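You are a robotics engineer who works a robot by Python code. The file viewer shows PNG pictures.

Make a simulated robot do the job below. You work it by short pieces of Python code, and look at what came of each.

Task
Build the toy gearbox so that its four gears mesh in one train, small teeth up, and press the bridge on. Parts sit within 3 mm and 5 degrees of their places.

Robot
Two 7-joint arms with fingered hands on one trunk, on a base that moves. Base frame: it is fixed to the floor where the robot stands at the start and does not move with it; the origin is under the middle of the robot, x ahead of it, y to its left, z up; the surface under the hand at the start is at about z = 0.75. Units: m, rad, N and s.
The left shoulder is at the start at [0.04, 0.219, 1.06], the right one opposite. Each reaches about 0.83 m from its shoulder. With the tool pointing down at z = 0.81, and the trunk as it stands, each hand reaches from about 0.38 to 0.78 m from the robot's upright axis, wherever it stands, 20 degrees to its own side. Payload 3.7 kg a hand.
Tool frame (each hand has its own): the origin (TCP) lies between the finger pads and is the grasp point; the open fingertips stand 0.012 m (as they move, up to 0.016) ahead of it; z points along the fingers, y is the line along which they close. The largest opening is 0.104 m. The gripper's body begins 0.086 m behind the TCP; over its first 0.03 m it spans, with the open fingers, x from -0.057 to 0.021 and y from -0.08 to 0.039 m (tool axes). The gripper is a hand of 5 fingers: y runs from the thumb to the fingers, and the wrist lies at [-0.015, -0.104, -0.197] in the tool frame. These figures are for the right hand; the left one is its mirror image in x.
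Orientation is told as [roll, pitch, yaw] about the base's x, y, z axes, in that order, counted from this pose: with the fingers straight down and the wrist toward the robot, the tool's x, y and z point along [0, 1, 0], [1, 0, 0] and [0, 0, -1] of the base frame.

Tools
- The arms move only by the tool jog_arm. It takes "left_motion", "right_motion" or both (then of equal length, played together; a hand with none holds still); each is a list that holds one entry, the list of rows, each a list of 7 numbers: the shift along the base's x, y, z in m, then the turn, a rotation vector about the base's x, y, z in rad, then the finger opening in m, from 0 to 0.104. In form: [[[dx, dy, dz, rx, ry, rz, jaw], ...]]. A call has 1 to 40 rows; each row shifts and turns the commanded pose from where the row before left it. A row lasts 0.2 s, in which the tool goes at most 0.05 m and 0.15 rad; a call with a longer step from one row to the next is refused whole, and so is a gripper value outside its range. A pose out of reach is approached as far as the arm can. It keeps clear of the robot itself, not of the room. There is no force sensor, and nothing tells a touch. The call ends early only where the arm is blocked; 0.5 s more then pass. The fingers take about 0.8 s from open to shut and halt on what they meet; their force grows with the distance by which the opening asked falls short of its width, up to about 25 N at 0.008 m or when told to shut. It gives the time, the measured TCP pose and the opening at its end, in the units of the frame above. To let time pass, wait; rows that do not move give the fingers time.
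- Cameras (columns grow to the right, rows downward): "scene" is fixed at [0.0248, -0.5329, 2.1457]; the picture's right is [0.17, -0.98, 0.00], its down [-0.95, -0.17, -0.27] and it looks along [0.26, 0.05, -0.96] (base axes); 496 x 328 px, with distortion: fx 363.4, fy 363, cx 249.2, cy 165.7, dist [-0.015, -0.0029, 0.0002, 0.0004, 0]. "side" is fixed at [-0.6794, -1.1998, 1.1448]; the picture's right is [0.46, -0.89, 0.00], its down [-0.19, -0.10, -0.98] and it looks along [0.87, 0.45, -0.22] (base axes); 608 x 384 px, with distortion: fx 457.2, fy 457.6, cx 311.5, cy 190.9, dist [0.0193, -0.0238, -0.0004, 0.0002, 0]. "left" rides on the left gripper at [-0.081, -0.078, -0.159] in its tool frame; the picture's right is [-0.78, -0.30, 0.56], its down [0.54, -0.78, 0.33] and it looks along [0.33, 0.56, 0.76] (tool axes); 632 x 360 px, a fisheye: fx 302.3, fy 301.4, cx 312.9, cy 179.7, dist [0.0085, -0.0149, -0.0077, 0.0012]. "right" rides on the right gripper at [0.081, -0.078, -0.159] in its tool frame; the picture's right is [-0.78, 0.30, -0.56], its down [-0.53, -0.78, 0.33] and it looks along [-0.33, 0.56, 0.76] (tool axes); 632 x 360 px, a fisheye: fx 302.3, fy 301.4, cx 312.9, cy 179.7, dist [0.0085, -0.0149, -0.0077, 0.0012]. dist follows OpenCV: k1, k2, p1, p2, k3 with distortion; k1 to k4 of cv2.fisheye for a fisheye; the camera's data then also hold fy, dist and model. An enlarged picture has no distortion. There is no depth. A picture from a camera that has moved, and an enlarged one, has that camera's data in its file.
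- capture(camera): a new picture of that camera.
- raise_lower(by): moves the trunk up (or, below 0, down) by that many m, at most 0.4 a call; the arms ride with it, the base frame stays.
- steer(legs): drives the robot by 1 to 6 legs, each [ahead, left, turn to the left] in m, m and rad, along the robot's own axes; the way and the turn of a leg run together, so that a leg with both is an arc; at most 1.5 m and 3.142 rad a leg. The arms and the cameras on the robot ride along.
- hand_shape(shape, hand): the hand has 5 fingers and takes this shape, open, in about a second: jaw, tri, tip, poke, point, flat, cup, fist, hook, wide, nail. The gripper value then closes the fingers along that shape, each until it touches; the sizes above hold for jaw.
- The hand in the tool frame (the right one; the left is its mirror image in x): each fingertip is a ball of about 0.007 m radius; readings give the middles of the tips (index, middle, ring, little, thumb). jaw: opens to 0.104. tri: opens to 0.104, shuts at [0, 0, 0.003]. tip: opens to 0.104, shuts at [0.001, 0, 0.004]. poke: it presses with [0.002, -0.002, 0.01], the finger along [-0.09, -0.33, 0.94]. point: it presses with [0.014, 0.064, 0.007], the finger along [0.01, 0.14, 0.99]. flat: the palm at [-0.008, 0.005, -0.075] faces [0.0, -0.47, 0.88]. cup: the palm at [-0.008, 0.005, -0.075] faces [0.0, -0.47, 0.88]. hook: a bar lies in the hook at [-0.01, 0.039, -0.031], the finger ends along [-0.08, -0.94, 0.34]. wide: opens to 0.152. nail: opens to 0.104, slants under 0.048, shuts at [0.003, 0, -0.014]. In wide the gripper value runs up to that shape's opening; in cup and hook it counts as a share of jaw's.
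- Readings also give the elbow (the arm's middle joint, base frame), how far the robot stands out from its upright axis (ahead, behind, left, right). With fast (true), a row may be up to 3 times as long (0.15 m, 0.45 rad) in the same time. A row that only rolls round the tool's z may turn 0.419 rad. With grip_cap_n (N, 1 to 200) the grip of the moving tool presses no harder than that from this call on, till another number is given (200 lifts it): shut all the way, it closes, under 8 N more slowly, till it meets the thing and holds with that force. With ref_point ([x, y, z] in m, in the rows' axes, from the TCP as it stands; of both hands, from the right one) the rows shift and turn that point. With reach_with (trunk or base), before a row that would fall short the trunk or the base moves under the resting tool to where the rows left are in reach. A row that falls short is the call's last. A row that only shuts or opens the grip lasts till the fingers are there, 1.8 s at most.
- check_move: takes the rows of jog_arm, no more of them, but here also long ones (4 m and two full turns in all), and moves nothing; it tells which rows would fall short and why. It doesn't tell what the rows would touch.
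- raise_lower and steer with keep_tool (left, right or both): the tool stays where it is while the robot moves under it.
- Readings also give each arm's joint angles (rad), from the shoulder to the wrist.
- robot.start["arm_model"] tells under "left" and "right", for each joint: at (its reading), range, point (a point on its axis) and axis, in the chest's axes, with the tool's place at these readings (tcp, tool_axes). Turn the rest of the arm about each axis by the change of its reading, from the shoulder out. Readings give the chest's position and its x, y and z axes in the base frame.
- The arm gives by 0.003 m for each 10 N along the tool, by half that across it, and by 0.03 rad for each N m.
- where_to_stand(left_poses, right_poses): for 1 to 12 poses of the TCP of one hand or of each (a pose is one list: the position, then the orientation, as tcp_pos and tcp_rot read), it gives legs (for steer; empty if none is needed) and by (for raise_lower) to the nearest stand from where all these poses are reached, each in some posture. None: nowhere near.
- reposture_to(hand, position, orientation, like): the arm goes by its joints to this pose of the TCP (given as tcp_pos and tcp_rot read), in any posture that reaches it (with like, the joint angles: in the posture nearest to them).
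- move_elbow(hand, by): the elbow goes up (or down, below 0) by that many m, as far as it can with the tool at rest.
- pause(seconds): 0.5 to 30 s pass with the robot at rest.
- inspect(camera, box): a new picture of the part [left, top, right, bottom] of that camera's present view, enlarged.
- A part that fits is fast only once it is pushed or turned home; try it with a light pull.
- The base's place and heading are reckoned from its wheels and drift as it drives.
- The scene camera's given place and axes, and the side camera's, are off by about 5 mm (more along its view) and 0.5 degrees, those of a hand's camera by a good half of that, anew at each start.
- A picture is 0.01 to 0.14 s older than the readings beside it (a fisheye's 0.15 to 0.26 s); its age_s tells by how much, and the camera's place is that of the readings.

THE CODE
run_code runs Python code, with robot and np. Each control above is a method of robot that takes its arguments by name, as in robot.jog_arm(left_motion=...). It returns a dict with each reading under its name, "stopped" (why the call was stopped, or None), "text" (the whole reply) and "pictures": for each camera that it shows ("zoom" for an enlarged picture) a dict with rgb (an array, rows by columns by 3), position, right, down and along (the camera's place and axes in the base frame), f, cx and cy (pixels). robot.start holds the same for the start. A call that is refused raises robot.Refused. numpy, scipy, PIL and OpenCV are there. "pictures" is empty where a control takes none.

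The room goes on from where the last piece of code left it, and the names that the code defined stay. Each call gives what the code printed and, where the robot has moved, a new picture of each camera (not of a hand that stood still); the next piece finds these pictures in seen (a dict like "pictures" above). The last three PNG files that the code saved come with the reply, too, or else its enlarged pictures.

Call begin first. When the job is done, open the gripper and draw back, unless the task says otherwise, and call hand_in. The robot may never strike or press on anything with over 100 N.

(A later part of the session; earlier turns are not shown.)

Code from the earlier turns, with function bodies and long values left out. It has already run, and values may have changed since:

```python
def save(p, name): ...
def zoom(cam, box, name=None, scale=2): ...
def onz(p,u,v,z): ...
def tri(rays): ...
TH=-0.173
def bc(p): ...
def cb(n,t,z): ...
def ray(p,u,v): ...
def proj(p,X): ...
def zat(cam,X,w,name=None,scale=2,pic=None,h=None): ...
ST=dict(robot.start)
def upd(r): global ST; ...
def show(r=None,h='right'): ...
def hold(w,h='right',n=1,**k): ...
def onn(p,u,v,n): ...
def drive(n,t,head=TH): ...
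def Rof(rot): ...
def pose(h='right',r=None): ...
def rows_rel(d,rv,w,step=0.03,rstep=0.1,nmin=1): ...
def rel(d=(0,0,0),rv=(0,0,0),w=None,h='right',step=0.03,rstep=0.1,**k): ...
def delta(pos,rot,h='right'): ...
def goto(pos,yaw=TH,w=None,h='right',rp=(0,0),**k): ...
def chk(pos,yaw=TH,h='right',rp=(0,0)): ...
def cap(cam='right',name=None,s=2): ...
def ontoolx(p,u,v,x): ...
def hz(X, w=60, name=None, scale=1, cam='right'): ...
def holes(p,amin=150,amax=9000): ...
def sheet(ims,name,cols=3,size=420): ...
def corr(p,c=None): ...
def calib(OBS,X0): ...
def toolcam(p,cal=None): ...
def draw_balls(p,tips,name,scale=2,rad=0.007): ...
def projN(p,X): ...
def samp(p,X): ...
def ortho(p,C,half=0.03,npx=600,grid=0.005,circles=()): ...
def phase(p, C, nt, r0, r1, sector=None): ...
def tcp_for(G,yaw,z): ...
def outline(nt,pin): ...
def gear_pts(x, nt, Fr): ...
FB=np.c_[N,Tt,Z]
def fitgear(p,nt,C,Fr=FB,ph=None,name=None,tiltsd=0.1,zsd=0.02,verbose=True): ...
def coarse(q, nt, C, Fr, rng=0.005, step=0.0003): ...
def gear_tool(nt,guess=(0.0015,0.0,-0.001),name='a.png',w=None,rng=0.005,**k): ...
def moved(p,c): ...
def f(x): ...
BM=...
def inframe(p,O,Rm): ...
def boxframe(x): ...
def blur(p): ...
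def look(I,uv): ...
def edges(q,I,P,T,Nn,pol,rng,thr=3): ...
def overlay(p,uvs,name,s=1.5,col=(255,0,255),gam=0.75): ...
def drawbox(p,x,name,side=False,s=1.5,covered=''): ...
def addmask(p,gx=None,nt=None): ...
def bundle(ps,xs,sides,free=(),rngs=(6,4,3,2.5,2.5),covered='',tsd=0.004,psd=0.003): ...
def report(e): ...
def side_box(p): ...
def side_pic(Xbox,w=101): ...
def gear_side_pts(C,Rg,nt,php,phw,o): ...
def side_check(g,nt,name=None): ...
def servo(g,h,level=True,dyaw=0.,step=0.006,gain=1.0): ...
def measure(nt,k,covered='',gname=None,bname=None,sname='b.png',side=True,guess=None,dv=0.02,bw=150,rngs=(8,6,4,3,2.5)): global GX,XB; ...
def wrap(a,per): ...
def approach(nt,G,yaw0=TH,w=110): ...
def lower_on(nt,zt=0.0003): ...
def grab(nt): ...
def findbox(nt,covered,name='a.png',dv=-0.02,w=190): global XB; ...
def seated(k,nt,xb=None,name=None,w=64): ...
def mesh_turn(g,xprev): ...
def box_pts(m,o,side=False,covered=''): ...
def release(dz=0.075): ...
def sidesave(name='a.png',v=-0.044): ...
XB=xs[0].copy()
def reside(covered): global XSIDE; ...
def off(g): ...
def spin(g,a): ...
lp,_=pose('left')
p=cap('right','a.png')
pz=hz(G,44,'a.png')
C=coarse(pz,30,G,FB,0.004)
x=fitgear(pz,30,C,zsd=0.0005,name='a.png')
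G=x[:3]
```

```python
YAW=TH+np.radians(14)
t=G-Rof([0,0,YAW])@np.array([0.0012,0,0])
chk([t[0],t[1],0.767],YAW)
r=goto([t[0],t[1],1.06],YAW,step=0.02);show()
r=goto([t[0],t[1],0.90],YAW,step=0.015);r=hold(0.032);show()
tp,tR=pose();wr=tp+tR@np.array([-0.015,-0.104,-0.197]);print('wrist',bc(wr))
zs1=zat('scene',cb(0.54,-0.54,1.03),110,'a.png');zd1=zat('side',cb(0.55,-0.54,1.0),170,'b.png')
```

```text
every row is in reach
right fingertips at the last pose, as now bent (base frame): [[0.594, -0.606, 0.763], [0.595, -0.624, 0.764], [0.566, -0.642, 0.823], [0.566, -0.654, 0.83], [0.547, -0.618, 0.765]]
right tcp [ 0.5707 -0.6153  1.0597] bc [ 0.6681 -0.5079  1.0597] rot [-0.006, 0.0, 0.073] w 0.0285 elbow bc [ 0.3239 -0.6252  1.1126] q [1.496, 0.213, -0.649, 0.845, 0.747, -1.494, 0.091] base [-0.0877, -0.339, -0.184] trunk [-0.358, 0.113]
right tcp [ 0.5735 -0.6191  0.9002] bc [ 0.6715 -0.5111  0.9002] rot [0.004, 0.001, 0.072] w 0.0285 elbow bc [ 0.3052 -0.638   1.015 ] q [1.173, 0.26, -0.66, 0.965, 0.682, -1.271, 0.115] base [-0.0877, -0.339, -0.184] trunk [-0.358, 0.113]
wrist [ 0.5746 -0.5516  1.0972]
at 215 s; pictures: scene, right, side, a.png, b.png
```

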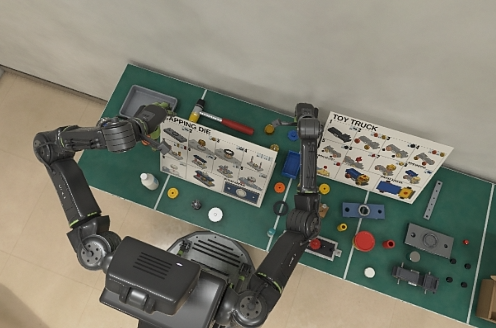

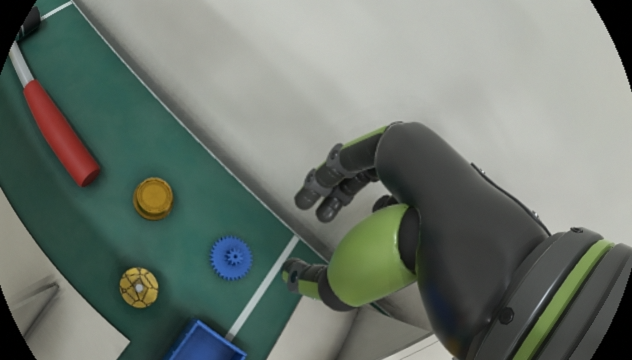

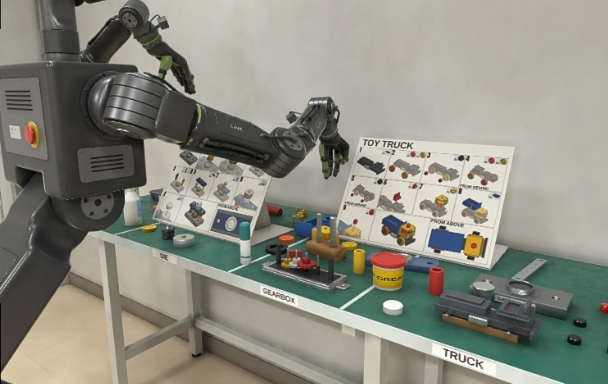

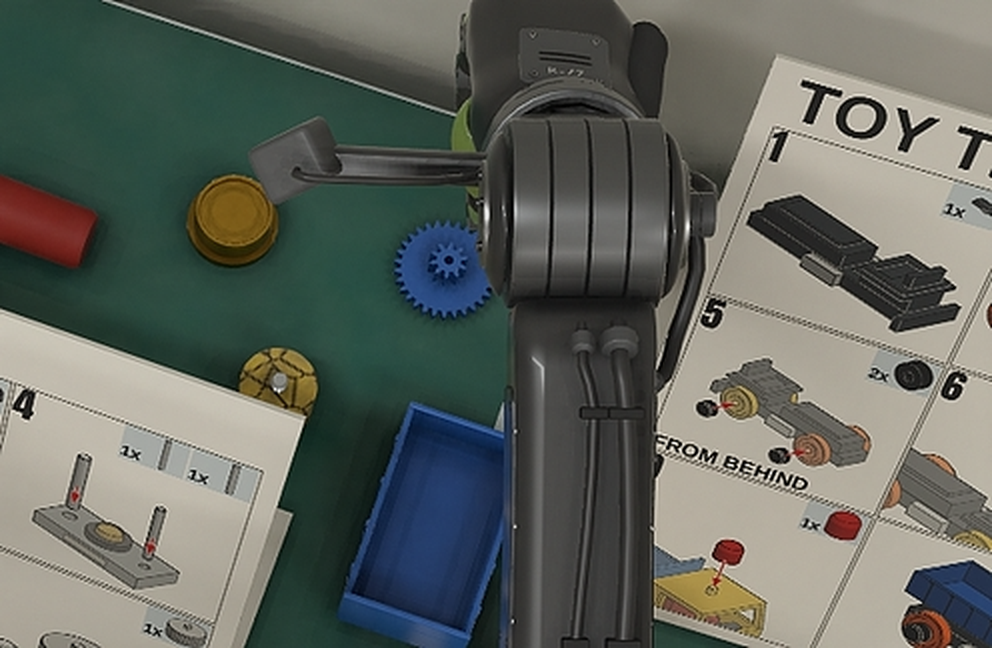

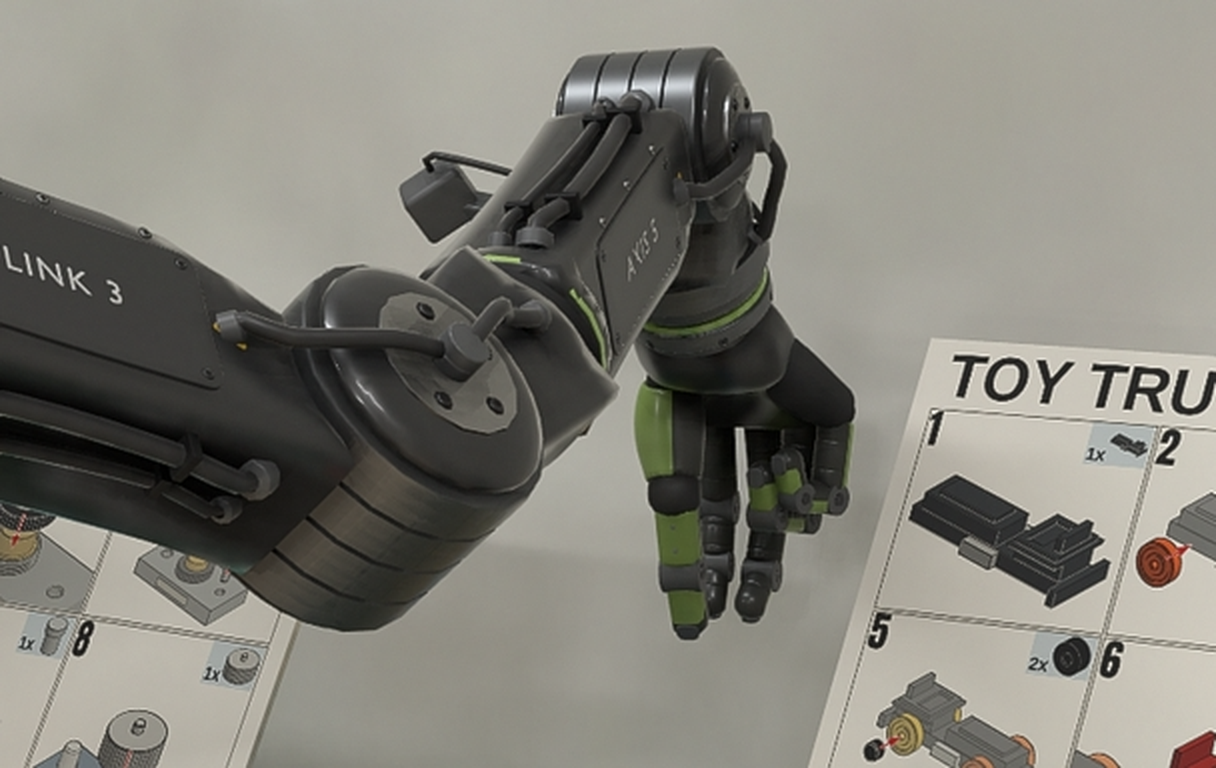

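```python
p=hz(G,70);C=coarse(p,30,G,FB,0.004);x=fitgear(p,30,C,zsd=0.0005);G=x[:3];print(bc(G))
t=G-Rof([0,0,YAW])@np.array([0.0012,0,0])
r=goto([t[0],t[1],0.79],YAW,step=0.012);r=hold(0.032);show()
zs1=zat('scene',cb(0.54,-0.54,0.97),110,'b.png');zd1=zat('side',cb(0.55,-0.54,0.90),190,'c.png')
```

```text
fit n 630 inl 0.98 tilt deg [0.0457 0.0966] phases [11.1051  5.1271]
[ 0.6685 -0.5092  0.7681]
right tcp [ 0.5684 -0.6156  0.7903] bc [ 0.6659 -0.5086  0.7903] rot [0.004, 0.001, 0.072] w 0.0285 elbow bc [ 0.2864 -0.6311  0.9701] q [1.031, 0.239, -0.709, 0.864, 0.661, -1.038, 0.093] base [-0.0877, -0.339, -0.184] trunk [-0.358, 0.113]
at 218 s; pictures: scene, right, side, b.png, c.png
```

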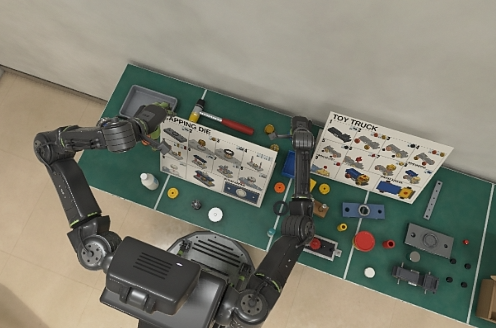

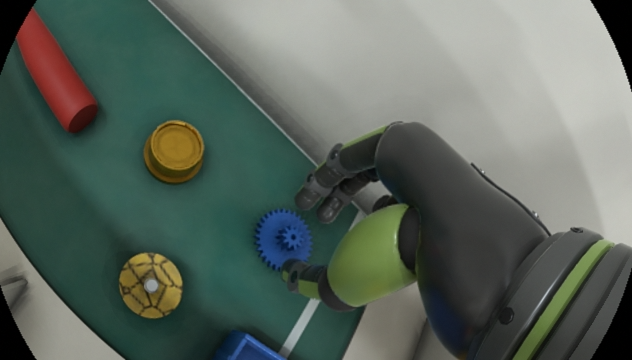

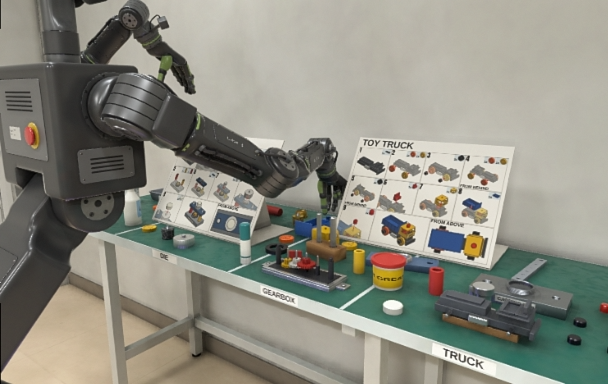

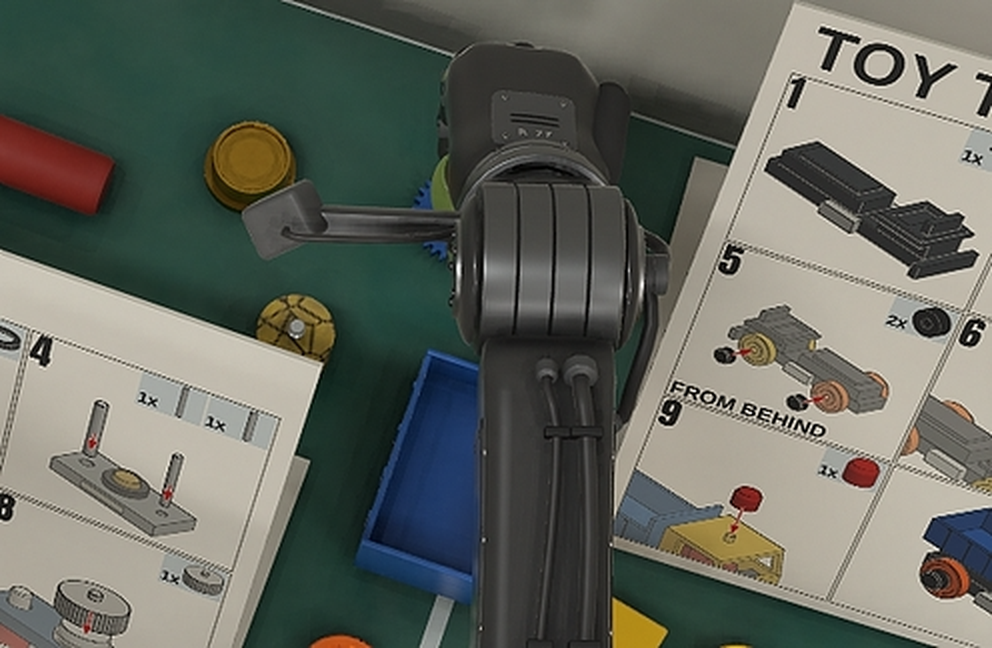

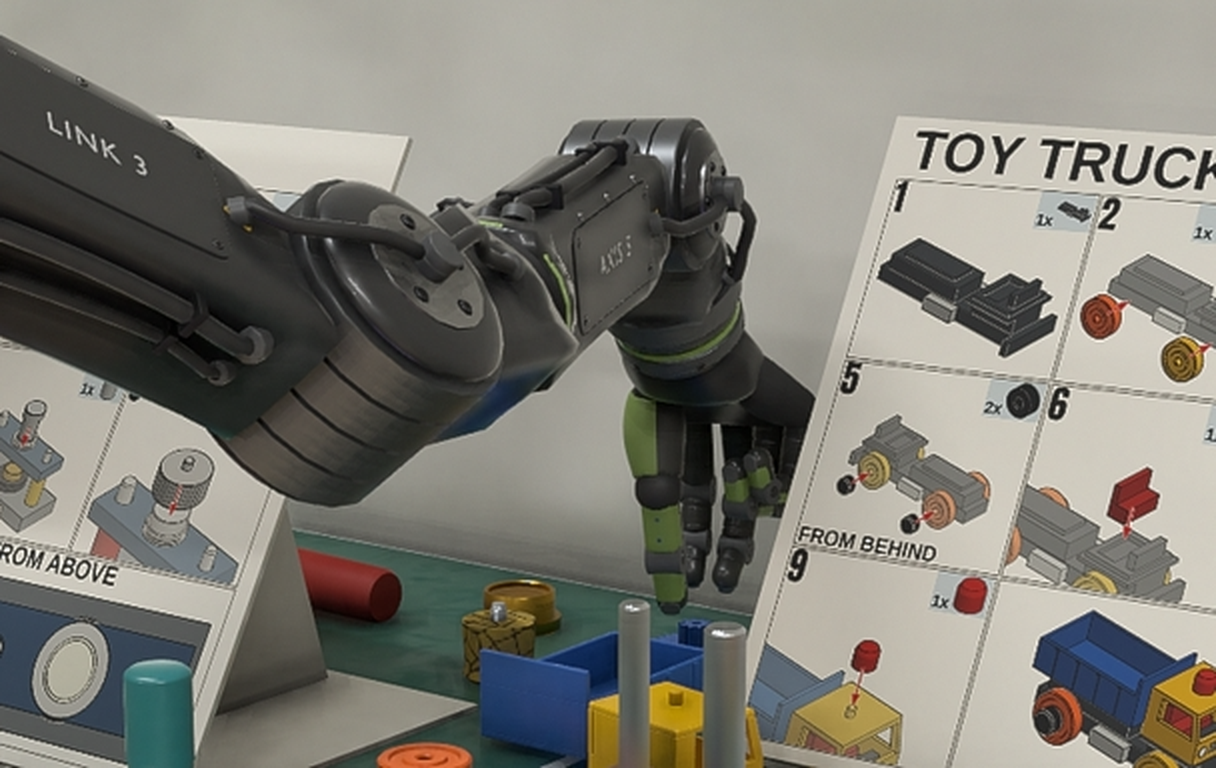

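```python
r=rel(w=0.030);r=hold(0.030)
x=lower_on(30,-0.0003)
if abs(x[2]+0.0005)>0.0004:
    r=rel([0,0,-(x[2]+0.0005)]);r=hold(0.030);x,_=gear_tool(30,(0.0012,0,0),name=None)
GX=grab(30)
```

```text
fit n 571 inl 0.95 tilt deg [-0.1628  0.0561] phases [-2.8949  3.1029]
gear in tool mm [-0.0469  2.3294 21.8026]
[ 0.0027 -0.001  -0.0221]
right tcp [ 0.571  -0.6183  0.7676] bc [ 0.6689 -0.5108  0.7676] rot [0.004, 0.001, 0.072] w 0.028 elbow bc [ 0.2892 -0.6233  0.9654] q [1.021, 0.216, -0.707, 0.789, 0.663, -0.974, 0.059] base [-0.0877, -0.339, -0.184] trunk [-0.358, 0.113]
fit n 504 inl 0.92 tilt deg [-0.1534  0.0417] phases [-2.9133  3.089 ]
gear in tool mm [ 2.5891  0.5012 -0.9027]
fit n 508 inl 0.91 tilt deg [-0.1733  0.0621] phases [-2.9203  3.0939]
gear in tool mm [2.2772 0.2115 0.0128]
fit n 461 inl 0.90 tilt deg [-0.1925  0.0814] phases [-2.7911  3.2185]
gear in tool mm [ 2.0866 -0.2374 -0.0414]
fit n 427 inl 0.88 tilt deg [-0.5359  0.5521] phases [-1.4824  4.5537]
gear in tool mm [ 1.2013 -1.3052 -0.467 ]
right tcp [ 0.5726 -0.6176  0.794 ] bc [ 0.6704 -0.5098  0.794 ] rot [0.004, 0.001, 0.072] w 0.0099 elbow bc [ 0.2906 -0.6329  0.9712] q [1.042, 0.232, -0.7, 0.841, 0.661, -1.037, 0.079] base [-0.0877, -0.339, -0.184] trunk [-0.358, 0.113]
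fit n 407 inl 0.86 tilt deg [-0.0765  1.3759] phases [-11.3151  -5.3591]
gear in tool mm [ 1.0635 -0.9543 -0.5835]
[[0.0091, 0.011, 0.0046], [-0.0098, 0.0113, 0.0032], [-0.0251, -0.0047, -0.0638], [-0.0375, -0.0063, -0.0691], [0.0003, -0.0133, 0.0026]]
at 227 s; pictures: scene, right, side, a.png
```

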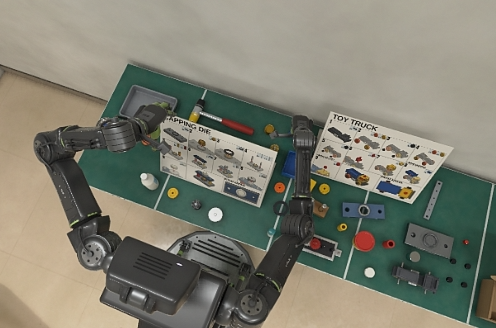

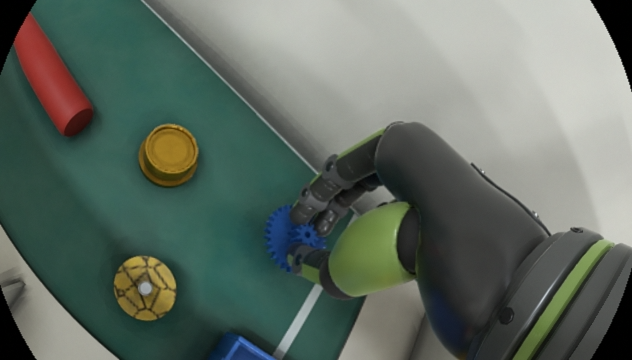

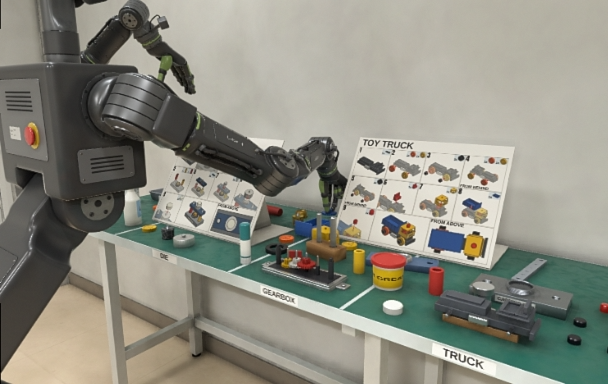

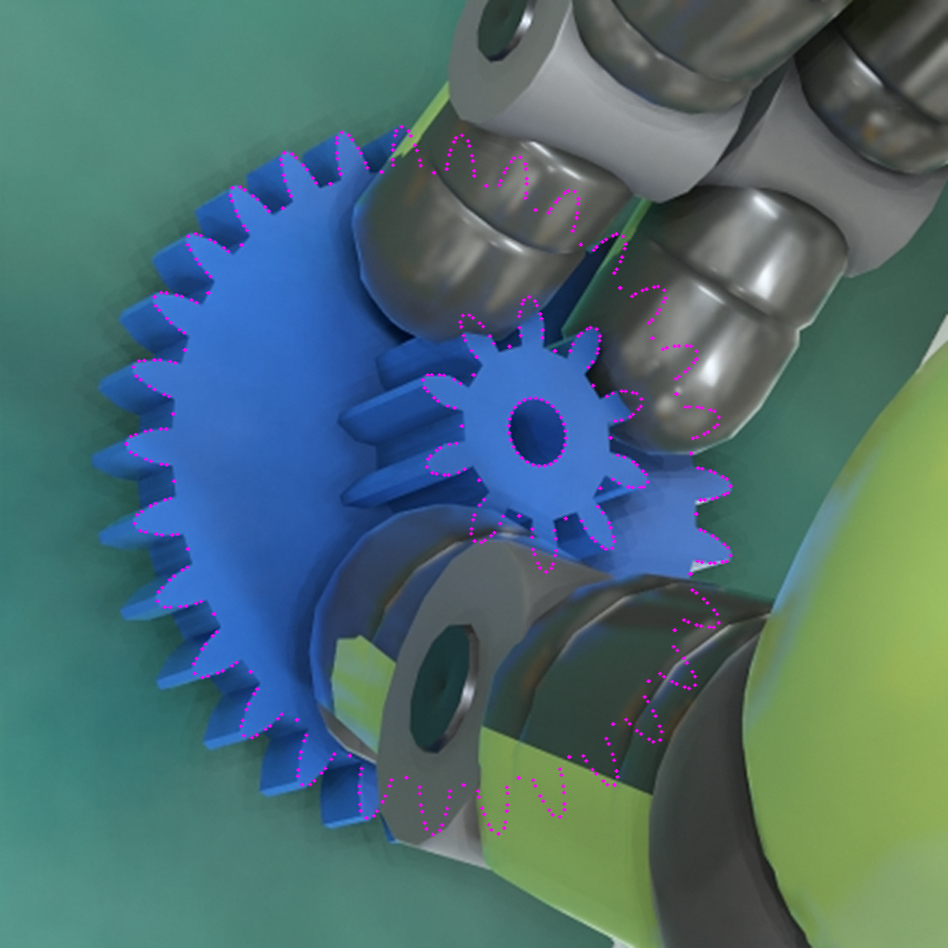

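```python
r=upd(robot.pause(seconds=2));GX,_=gear_tool(30,GX[:3],name=None)
r=upd(robot.pause(seconds=2));GX2,_=gear_tool(30,GX[:3],name=None)
if abs(GX2[2])<0.0015:
    r=rel([0,0,0.27],step=0.015);show()
    r=goto(cb(0.56,-0.55,1.07),TH+0.15,step=0.02);show()
    GX,_=gear_tool(30,GX2[:3],name='a.png')
```

```text
fit n 415 inl 0.87 tilt deg [-0.4451  1.3891] phases [-11.2365  -5.2606]
gear in tool mm [ 1.1852 -0.9259 -0.5276]
fit n 414 inl 0.87 tilt deg [-3.8613  0.2654] phases [-14.687    3.3673]
gear in tool mm [ 2.0931 -1.4721 -0.5804]
right tcp [ 0.5725 -0.6175  1.0629] bc [ 0.6702 -0.5097  1.0629] rot [0.004, 0.001, 0.072] w 0.0105 elbow bc [ 0.3269 -0.6233  1.1209] q [1.51, 0.204, -0.637, 0.813, 0.747, -1.492, 0.077] base [-0.0877, -0.339, -0.184] trunk [-0.358, 0.113]
right tcp [ 0.4578 -0.6388  1.0693] bc [ 0.5609 -0.5505  1.0693] rot [-0.005, -0.005, -0.024] w 0.0091 elbow bc [ 0.2891 -0.7044  1.0594] q [1.276, 0.473, -0.557, 1.545, 0.789, -1.813, 0.393] base [-0.0877, -0.339, -0.184] trunk [-0.358, 0.113]
fit n 393 inl 0.90 tilt deg [-3.2153  1.4671] phases [-16.9643   1.1153]
gear in tool mm [ 2.1293 -1.1028 -0.101 ]
at 237 s; pictures: scene, right, side, a.png
```

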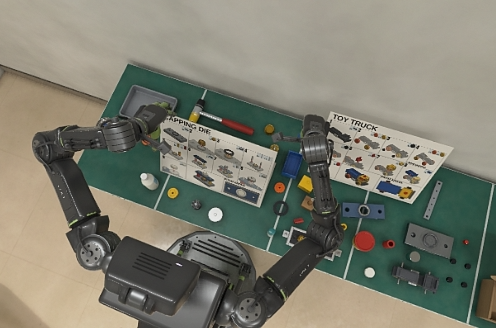

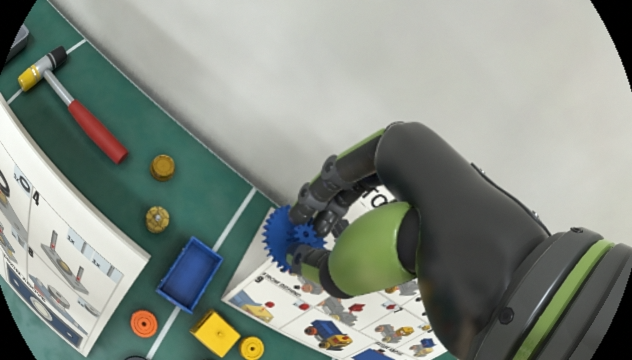

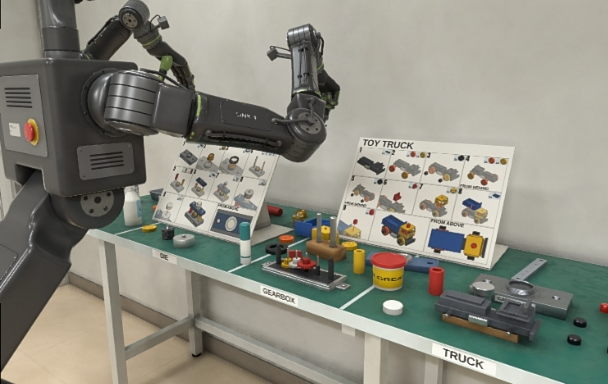

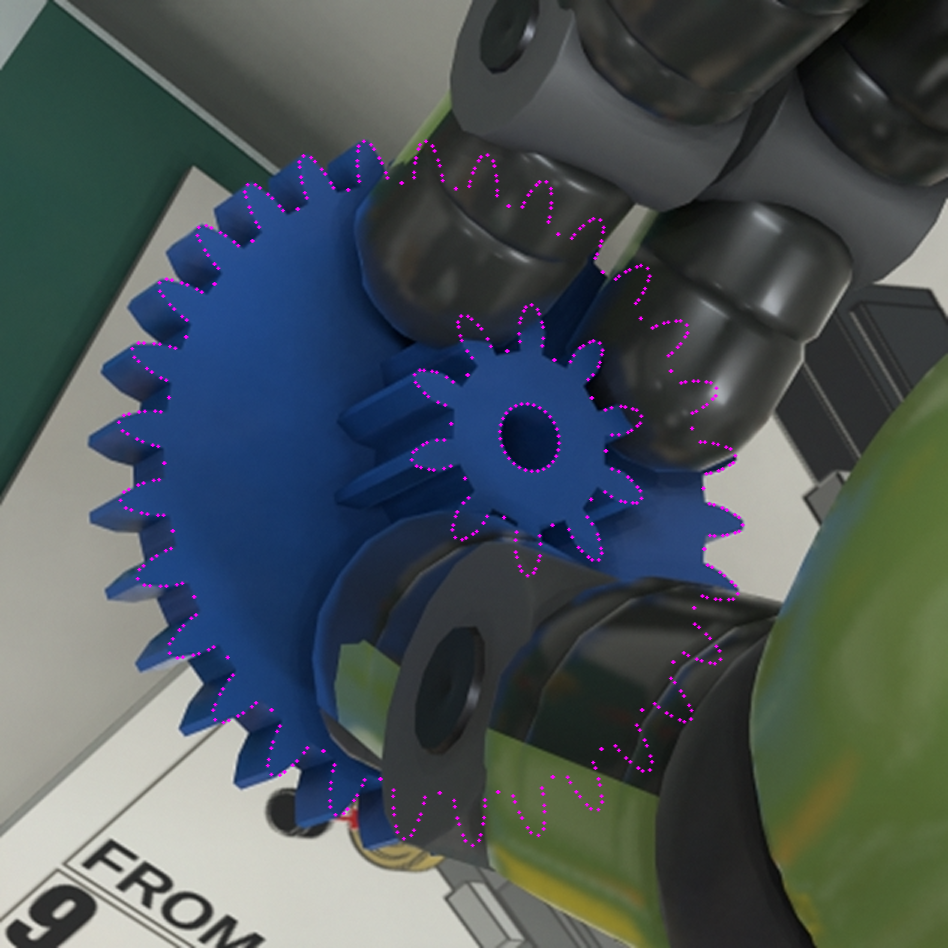

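```python
drive(-0.27,-0.345);drive(-0.27,-0.44)
r=goto(cb(0.285,-0.75,0.95),TH,step=0.025)
r=goto(cb(0.285,-0.76,0.87),TH,step=0.02);r=hold(0.0);show()
GX,_=gear_tool(30,GX[:3],name=None)
p,xb=findbox(30,'ABC',dv=-0.03,w=200)
xC=seated('C',26,xb,'b.png',w=100)
```

```text
base bc [-0.2739 -0.3442  0.    ] -0.168
base bc [-0.2663 -0.4395  0.    ] -0.17
right tcp [ 0.1488 -0.7974  0.8702] bc [ 0.2838 -0.7599  0.8702] rot [0.001, 0.0, -0.172] w 0.0088 elbow bc [-0.0716 -0.8789  0.9559] q [0.649, 0.789, -0.405, 1.745, 0.719, -1.421, 0.417] base [-0.338, -0.3869, -0.168] trunk [-0.363, 0.109]
fit n 419 inl 0.86 tilt deg [-2.6367  1.9229] phases [-15.8606   2.1809]
gear in tool mm [ 1.7171 -1.0239  0.1338]
e1:0.1(33) e2:0.1(40) e3:0.1(31) e5:-0.2(18) e10:0.1(9) e7:0.1(12) e8:0.0(8) e9:0.1(8) tA:1.5(24) tB:1.9(13) tC:1.3(24) sD:-0.1(14) tD:0.1(13) lD:-0.1(8) fD:-0.2(8) P1:-0.1(31) fP1:-0.1(14) P2:0.8(4) fP2:-0.1(13)
box [ 0.1631 -0.7095  0.8101 -0.1474  0.      0.    ] [ 0.2828 -0.6709  0.8101]
fit n 533 inl 0.96 tilt deg [0.048  0.1478] phases [-12.6327  -0.1543]
C top centre in box mm [  0.4985 -51.7536 -14.1646]
at 245 s; pictures: scene, right, left, side, a.png, b.png
```

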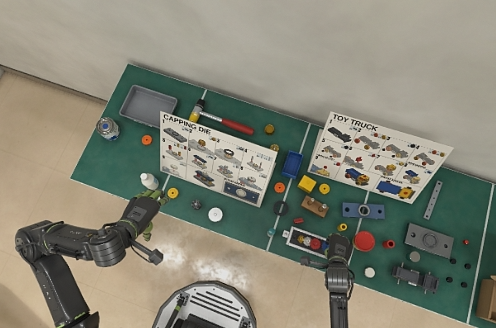

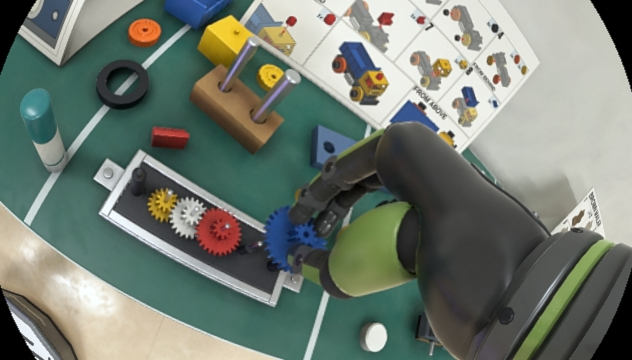

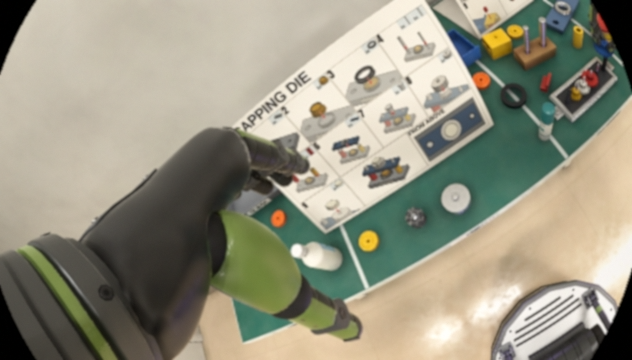

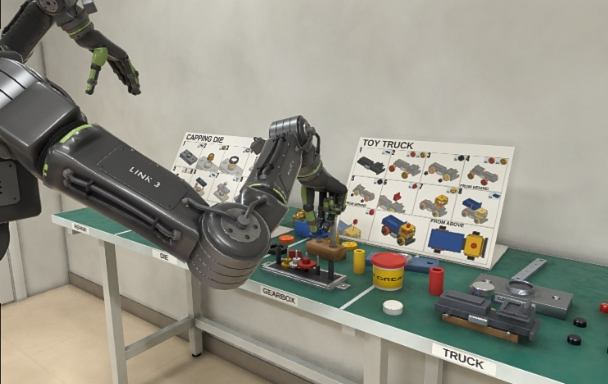

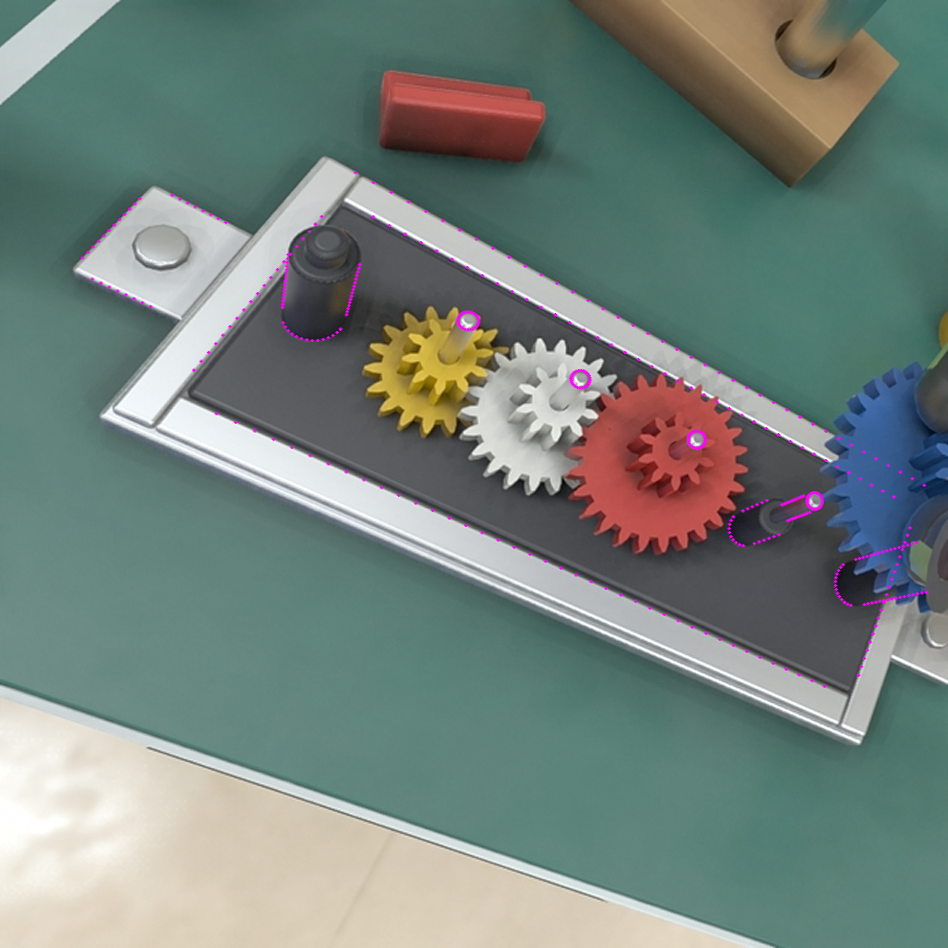

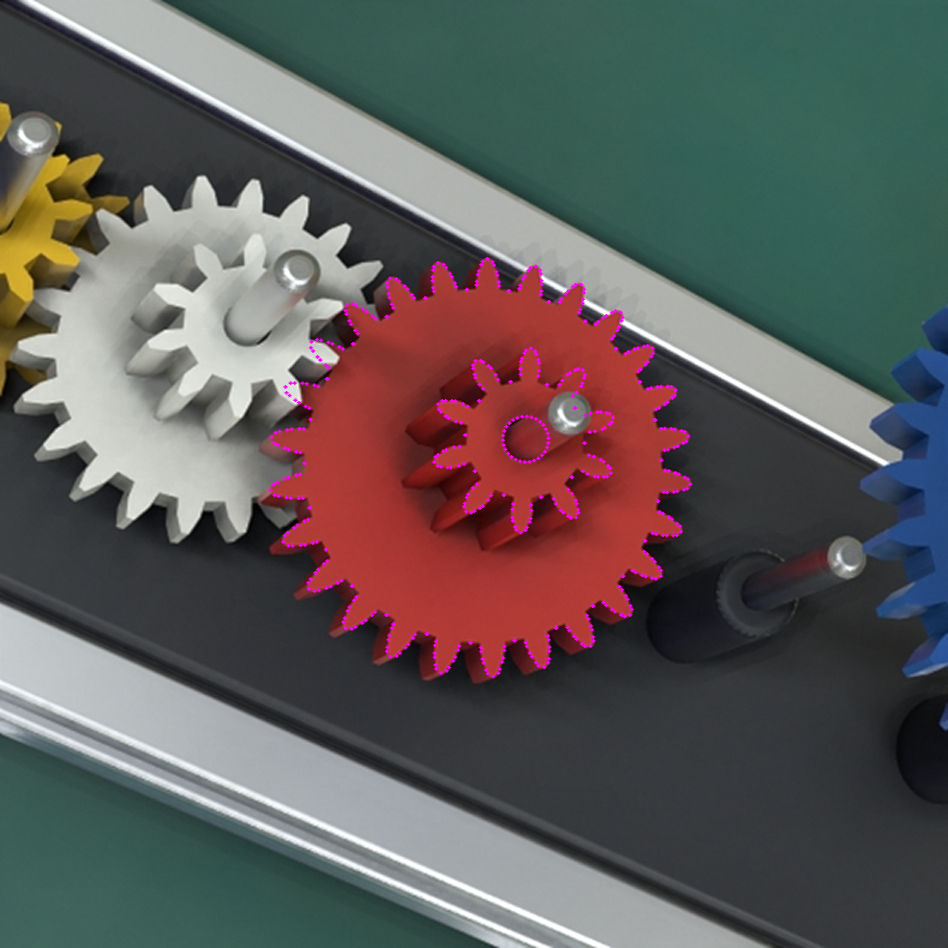

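```python
KW=dict(covered='ABC',dv=0.04,bw=190)
O,Rm=boxframe(XB)
r=goto(O+Rm@np.array([0.001,BM['vD']/1000-0.0017,0.034]),XB[3],step=0.01);r=hold(0.0)
g=measure(30,'D',sname=None,**KW)
servo(g,0.008,dyaw=mesh_turn(g,xC));show()
g=measure(30,'D',sname=None,**KW)
servo(g,0.005,dyaw=mesh_turn(g,xC),level=False)
g=measure(30,'D',bname='a.png',**KW);mesh_turn(g,xC)
```

```text
fit n 410 inl 0.91 tilt deg [-2.7009  1.9572] phases [-15.846    2.1515]
gear in tool mm [ 1.7483 -1.0529  0.0626]
e1:0.1(28) e2:0.1(40) e3:-0.1(28) e5:-0.2(18) e10:-0.1(6) e8:-0.1(8) tA:1.4(17) tB:1.8(7) tC:0.1(23) lD:-0.5(3) fD:-0.1(8) P1:-0.3(30) fP1:-0.1(14) fP2:-0.1(3)
bore bottom from the shaft tip, mm [-0.2578  0.0557 19.7517] axis lean deg [1.9607 3.0759] phases in box deg [-16.1099   1.8876]
side: gear is 0.4 mm to the right, -0.4 mm higher than the hand camera says (score 22.5)
joined [-0.024  -0.1884 19.2709] depth shift mm 0.59
turn to mesh deg -3.68
move mm [ -0.7083  -0.628  -11.3137] turn deg [ 2.7569 -2.3885 -3.6767]
right tcp [ 0.1535 -0.7933  0.8333] bc [ 0.2878 -0.755   0.8333] rot [0.05, -0.029, -0.208] w 0.0088 elbow bc [-0.0878 -0.8754  0.9362] q [0.548, 0.77, -0.389, 1.73, 0.67, -1.299, 0.459] base [-0.338, -0.3869, -0.168] trunk [-0.363, 0.109]
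fit n 407 inl 0.90 tilt deg [-2.7685  2.0137] phases [-15.8573   2.1119]
gear in tool mm [ 1.7659 -1.0685  0.025 ]
e1:0.1(26) e2:0.1(40) e3:0.1(27) e5:-0.3(16) e10:0.1(3) e8:-0.3(5) tA:0.1(15) tB:1.0(11) tC:0.2(21) fD:-0.3(8) P1:-0.1(31) fP1:-0.1(14)
bore bottom from the shaft tip, mm [-0.5605  0.6441  9.0492] axis lean deg [ 0.2207 -0.022 ] phases in box deg [-19.3256  -1.3564]
side: gear is 0.8 mm to the right, 0.0 mm higher than the hand camera says (score 23.3)
joined [-0.2134  0.3041  8.3349] depth shift mm 0.86
turn to mesh deg -0.43
move mm [ 0.1469 -0.3411 -3.3349] turn deg [ 0.      0.     -0.4327]
fit n 415 inl 0.89 tilt deg [-2.7424  2.0239] phases [-15.8743   2.1264]
gear in tool mm [ 1.7655 -1.067   0.0279]
e1:0.1(25) e2:0.1(40) e3:-0.1(27) e5:-0.3(14) e10:0.3(3) tA:0.2(15) tB:1.0(12) tC:0.2(21) fD:-0.1(8) P1:-0.3(31) fP1:-0.0(14)
bore bottom from the shaft tip, mm [-0.0539  0.3721  5.9272] axis lean deg [-0.0565 -0.1921] phases in box deg [-20.2092  -2.2086]
side: gear is 0.5 mm to the right, -0.3 mm higher than the hand camera says (score 22.5)
joined [0.2101 0.1096 5.382 ] depth shift mm 0.66
turn to mesh deg 0.42
at 250 s; pictures: scene, right, side, a.png, b.png
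```

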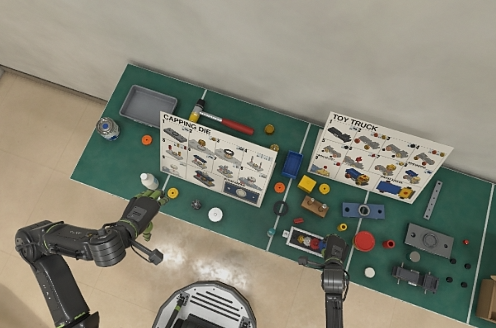

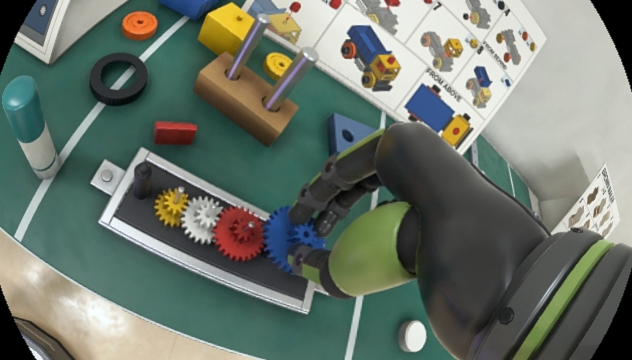

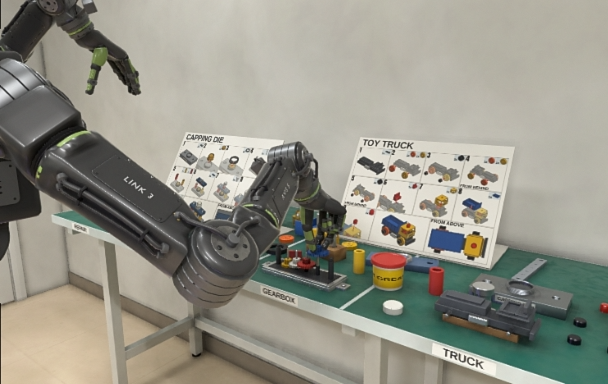

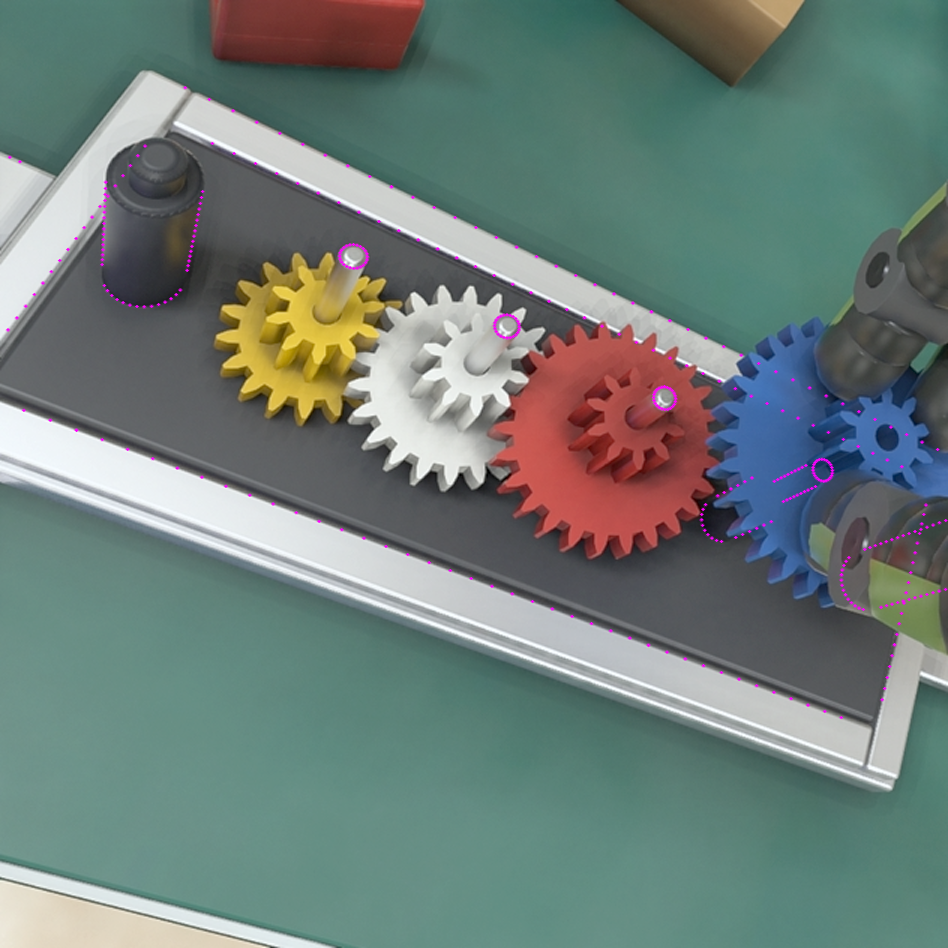

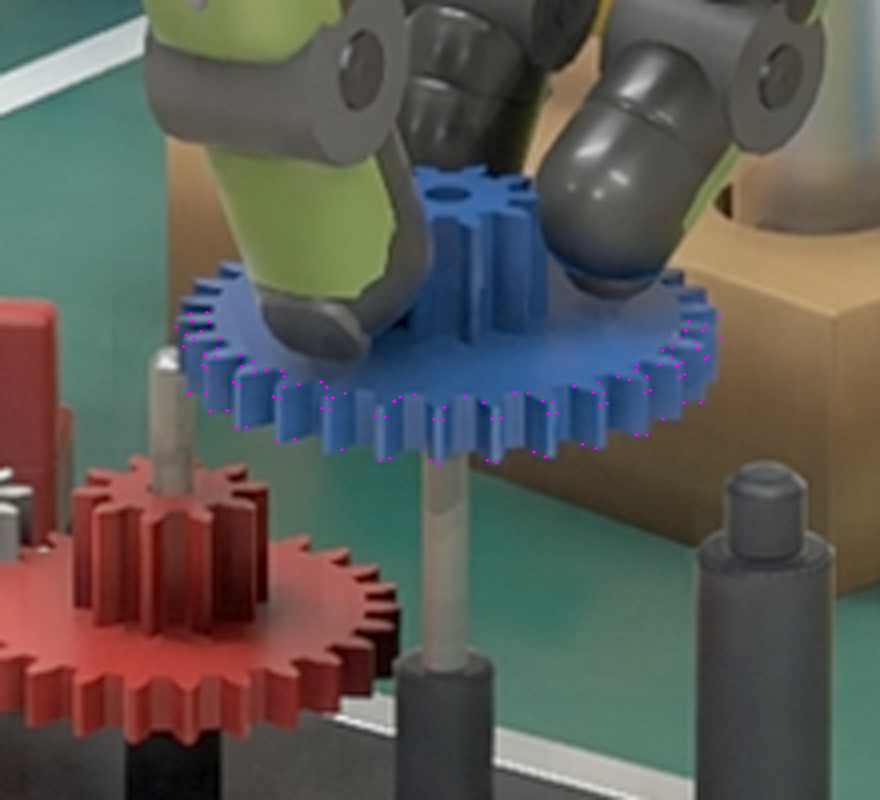

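```python
r=rel([0,0,-0.0085],step=0.001);r=hold(0.0)
g=measure(30,'D',sname=None,**KW);a=mesh_turn(g,xC)
if g['bot'][2]<-0.002 and off(g)<0.0006:
    r=rel([0,0,-0.0098-g['bot'][2]],step=0.001);r=hold(0.0);show()
    g=measure(30,'D',gname='a.png',**KW);a=mesh_turn(g,xC)
```

```text
fit n 417 inl 0.90 tilt deg [-2.0158  1.5848] phases [-15.7904   2.1677]
gear in tool mm [ 1.8133 -1.079  -0.0221]
e1:-0.1(25) e2:0.3(39) e3:0.1(27) e5:-0.0(10) tA:-0.2(18) tB:1.2(12) tC:0.0(20) P1:-0.3(31) fP1:-0.1(14)
bore bottom from the shaft tip, mm [-0.6209  0.1211 -2.3301] axis lean deg [-0.5117 -0.9286] phases in box deg [-20.129   -2.1709]
side: gear is 0.5 mm to the right, -0.6 mm higher than the hand camera says (score 23.9)
joined [-0.309  -0.1888 -2.9754] depth shift mm 0.78
turn to mesh deg 0.38
right tcp [ 0.152  -0.7938  0.8133] bc [ 0.2864 -0.7558  0.8133] rot [0.051, -0.033, -0.224] w 0.0081 elbow bc [-0.0909 -0.8711  0.9311] q [0.513, 0.757, -0.394, 1.712, 0.637, -1.253, 0.473] base [-0.338, -0.3869, -0.168] trunk [-0.363, 0.109]
fit n 428 inl 0.90 tilt deg [-2.0173  1.0996] phases [-14.841    3.0893]
gear in tool mm [ 1.627  -1.2463  0.1279]
e1:0.1(25) e2:0.3(38) e3:-0.1(27) e5:0.0(6) tA:-0.3(21) tB:0.1(11) tC:-0.2(22) P1:-0.1(30) fP1:-0.1(14)
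bore bottom from the shaft tip, mm [-0.3713  0.1924 -9.187 ] axis lean deg [-1.0186 -0.8392] phases in box deg [-19.1841  -1.2538]
side: gear is 0.5 mm to the right, -0.6 mm higher than the hand camera says (score 25.3)
joined [-0.0601 -0.1183 -9.8318] depth shift mm 0.78
turn to mesh deg -0.54
at 255 s; pictures: scene, right, side, a.png, b.png
```

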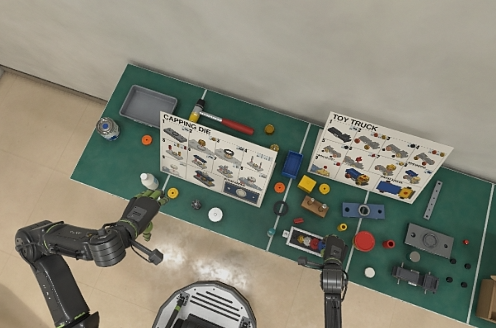

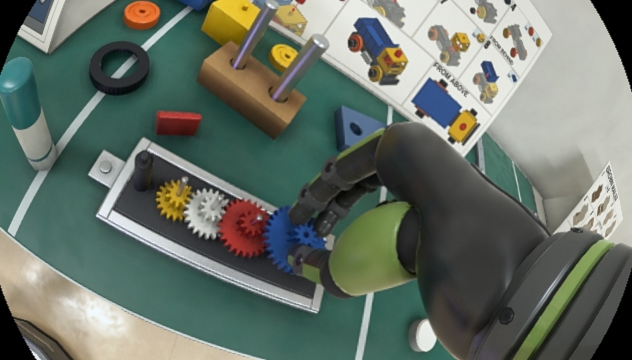

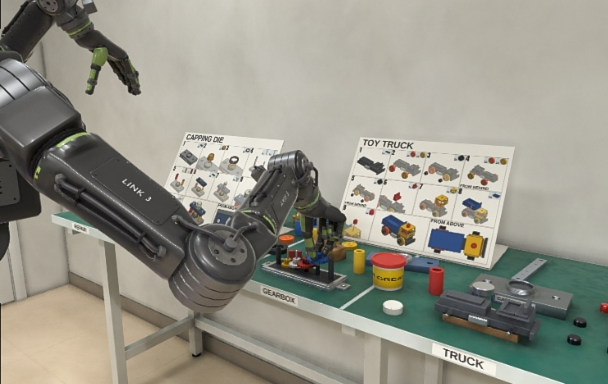

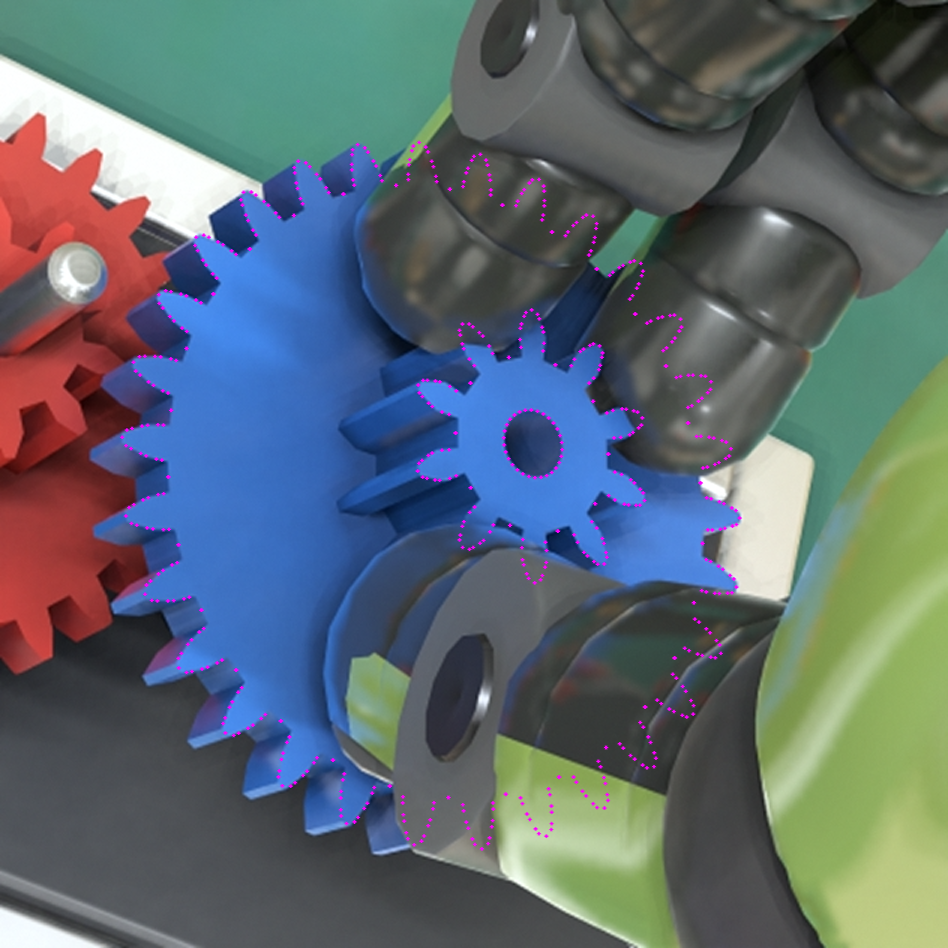

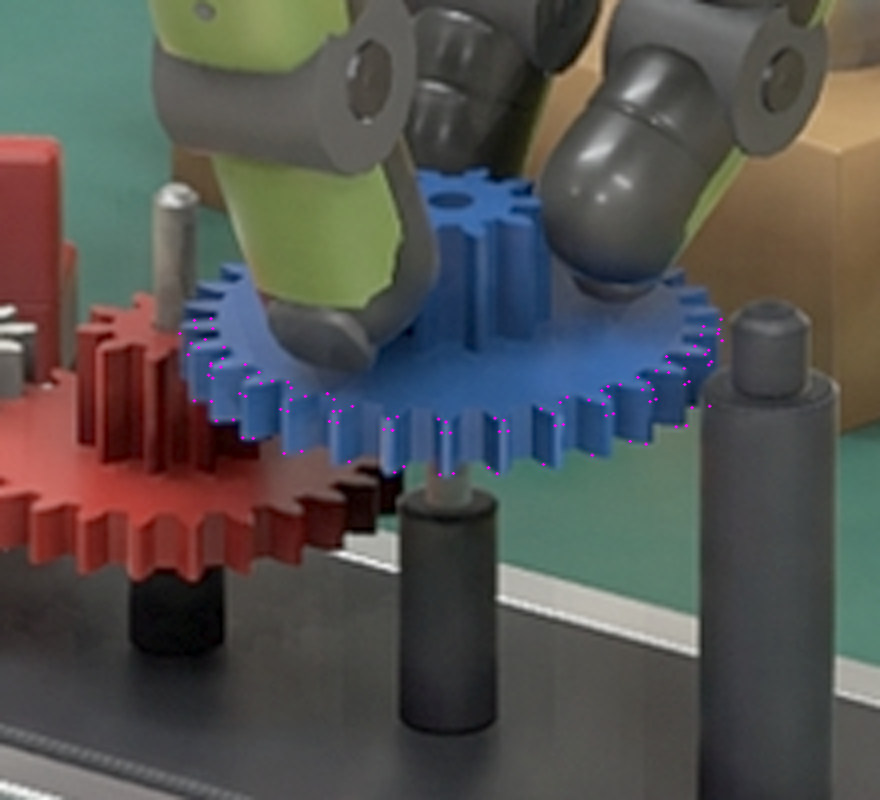

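```python
r=rel([0,0,-0.0055],step=0.0008);r=hold(0.0)
g=measure(30,'D',sname=None,**KW);a=mesh_turn(g,xC)
if g['bot'][2]<-0.014:
    r=rel([0,0,-0.0208-g['bot'][2]],step=0.001);r=hold(0.0);show()
    g=measure(30,'D',gname='a.png',**KW);a=mesh_turn(g,xC)
else: sidesave()
```

```text
fit n 422 inl 0.89 tilt deg [-2.3889  1.0281] phases [-14.7243   3.2129]
gear in tool mm [ 1.788  -1.3114 -0.1241]
e1:-0.1(24) e2:0.3(38) e3:-0.1(27) e5:0.9(6) tA:-0.4(22) tB:0.9(14) tC:-0.0(24) P1:-0.3(31) fP1:-0.1(14)
bore bottom from the shaft tip, mm [ -0.4354   0.1779 -14.6834] axis lean deg [-0.9894 -0.493 ] phases in box deg [-19.0768  -1.1397]
side: gear is 0.7 mm to the right, -1.0 mm higher than the hand camera says (score 25.3)
joined [  0.0253  -0.2823 -15.6405] depth shift mm 1.16
turn to mesh deg -0.65
right tcp [ 0.1529 -0.794   0.8041] bc [ 0.2873 -0.7558  0.8041] rot [0.051, -0.033, -0.224] w 0.0077 elbow bc [-0.0968 -0.8695  0.9248] q [0.496, 0.752, -0.398, 1.698, 0.627, -1.225, 0.471] base [-0.338, -0.3869, -0.168] trunk [-0.363, 0.109]
fit n 417 inl 0.88 tilt deg [-2.3219  1.5566] phases [-16.9801   1.0339]
gear in tool mm [ 2.0277 -1.0925  0.0219]
e1:-0.1(23) e2:0.3(37) e3:0.1(27) e5:0.7(5) tA:-0.3(21) tB:0.2(16) tC:0.1(14) P1:-0.3(31) fP1:-0.1(14)
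bore bottom from the shaft tip, mm [ -0.4574   0.2389 -20.0404] axis lean deg [-0.552  -0.6078] phases in box deg [-21.3125  -3.2985]
side: gear is 0.6 mm to the right, -0.6 mm higher than the hand camera says (score 24.4)
joined [ -0.1016  -0.1131 -20.7751] depth shift mm 0.89
turn to mesh deg 1.51
at 259 s; pictures: scene, right, side, a.png, b.png
```

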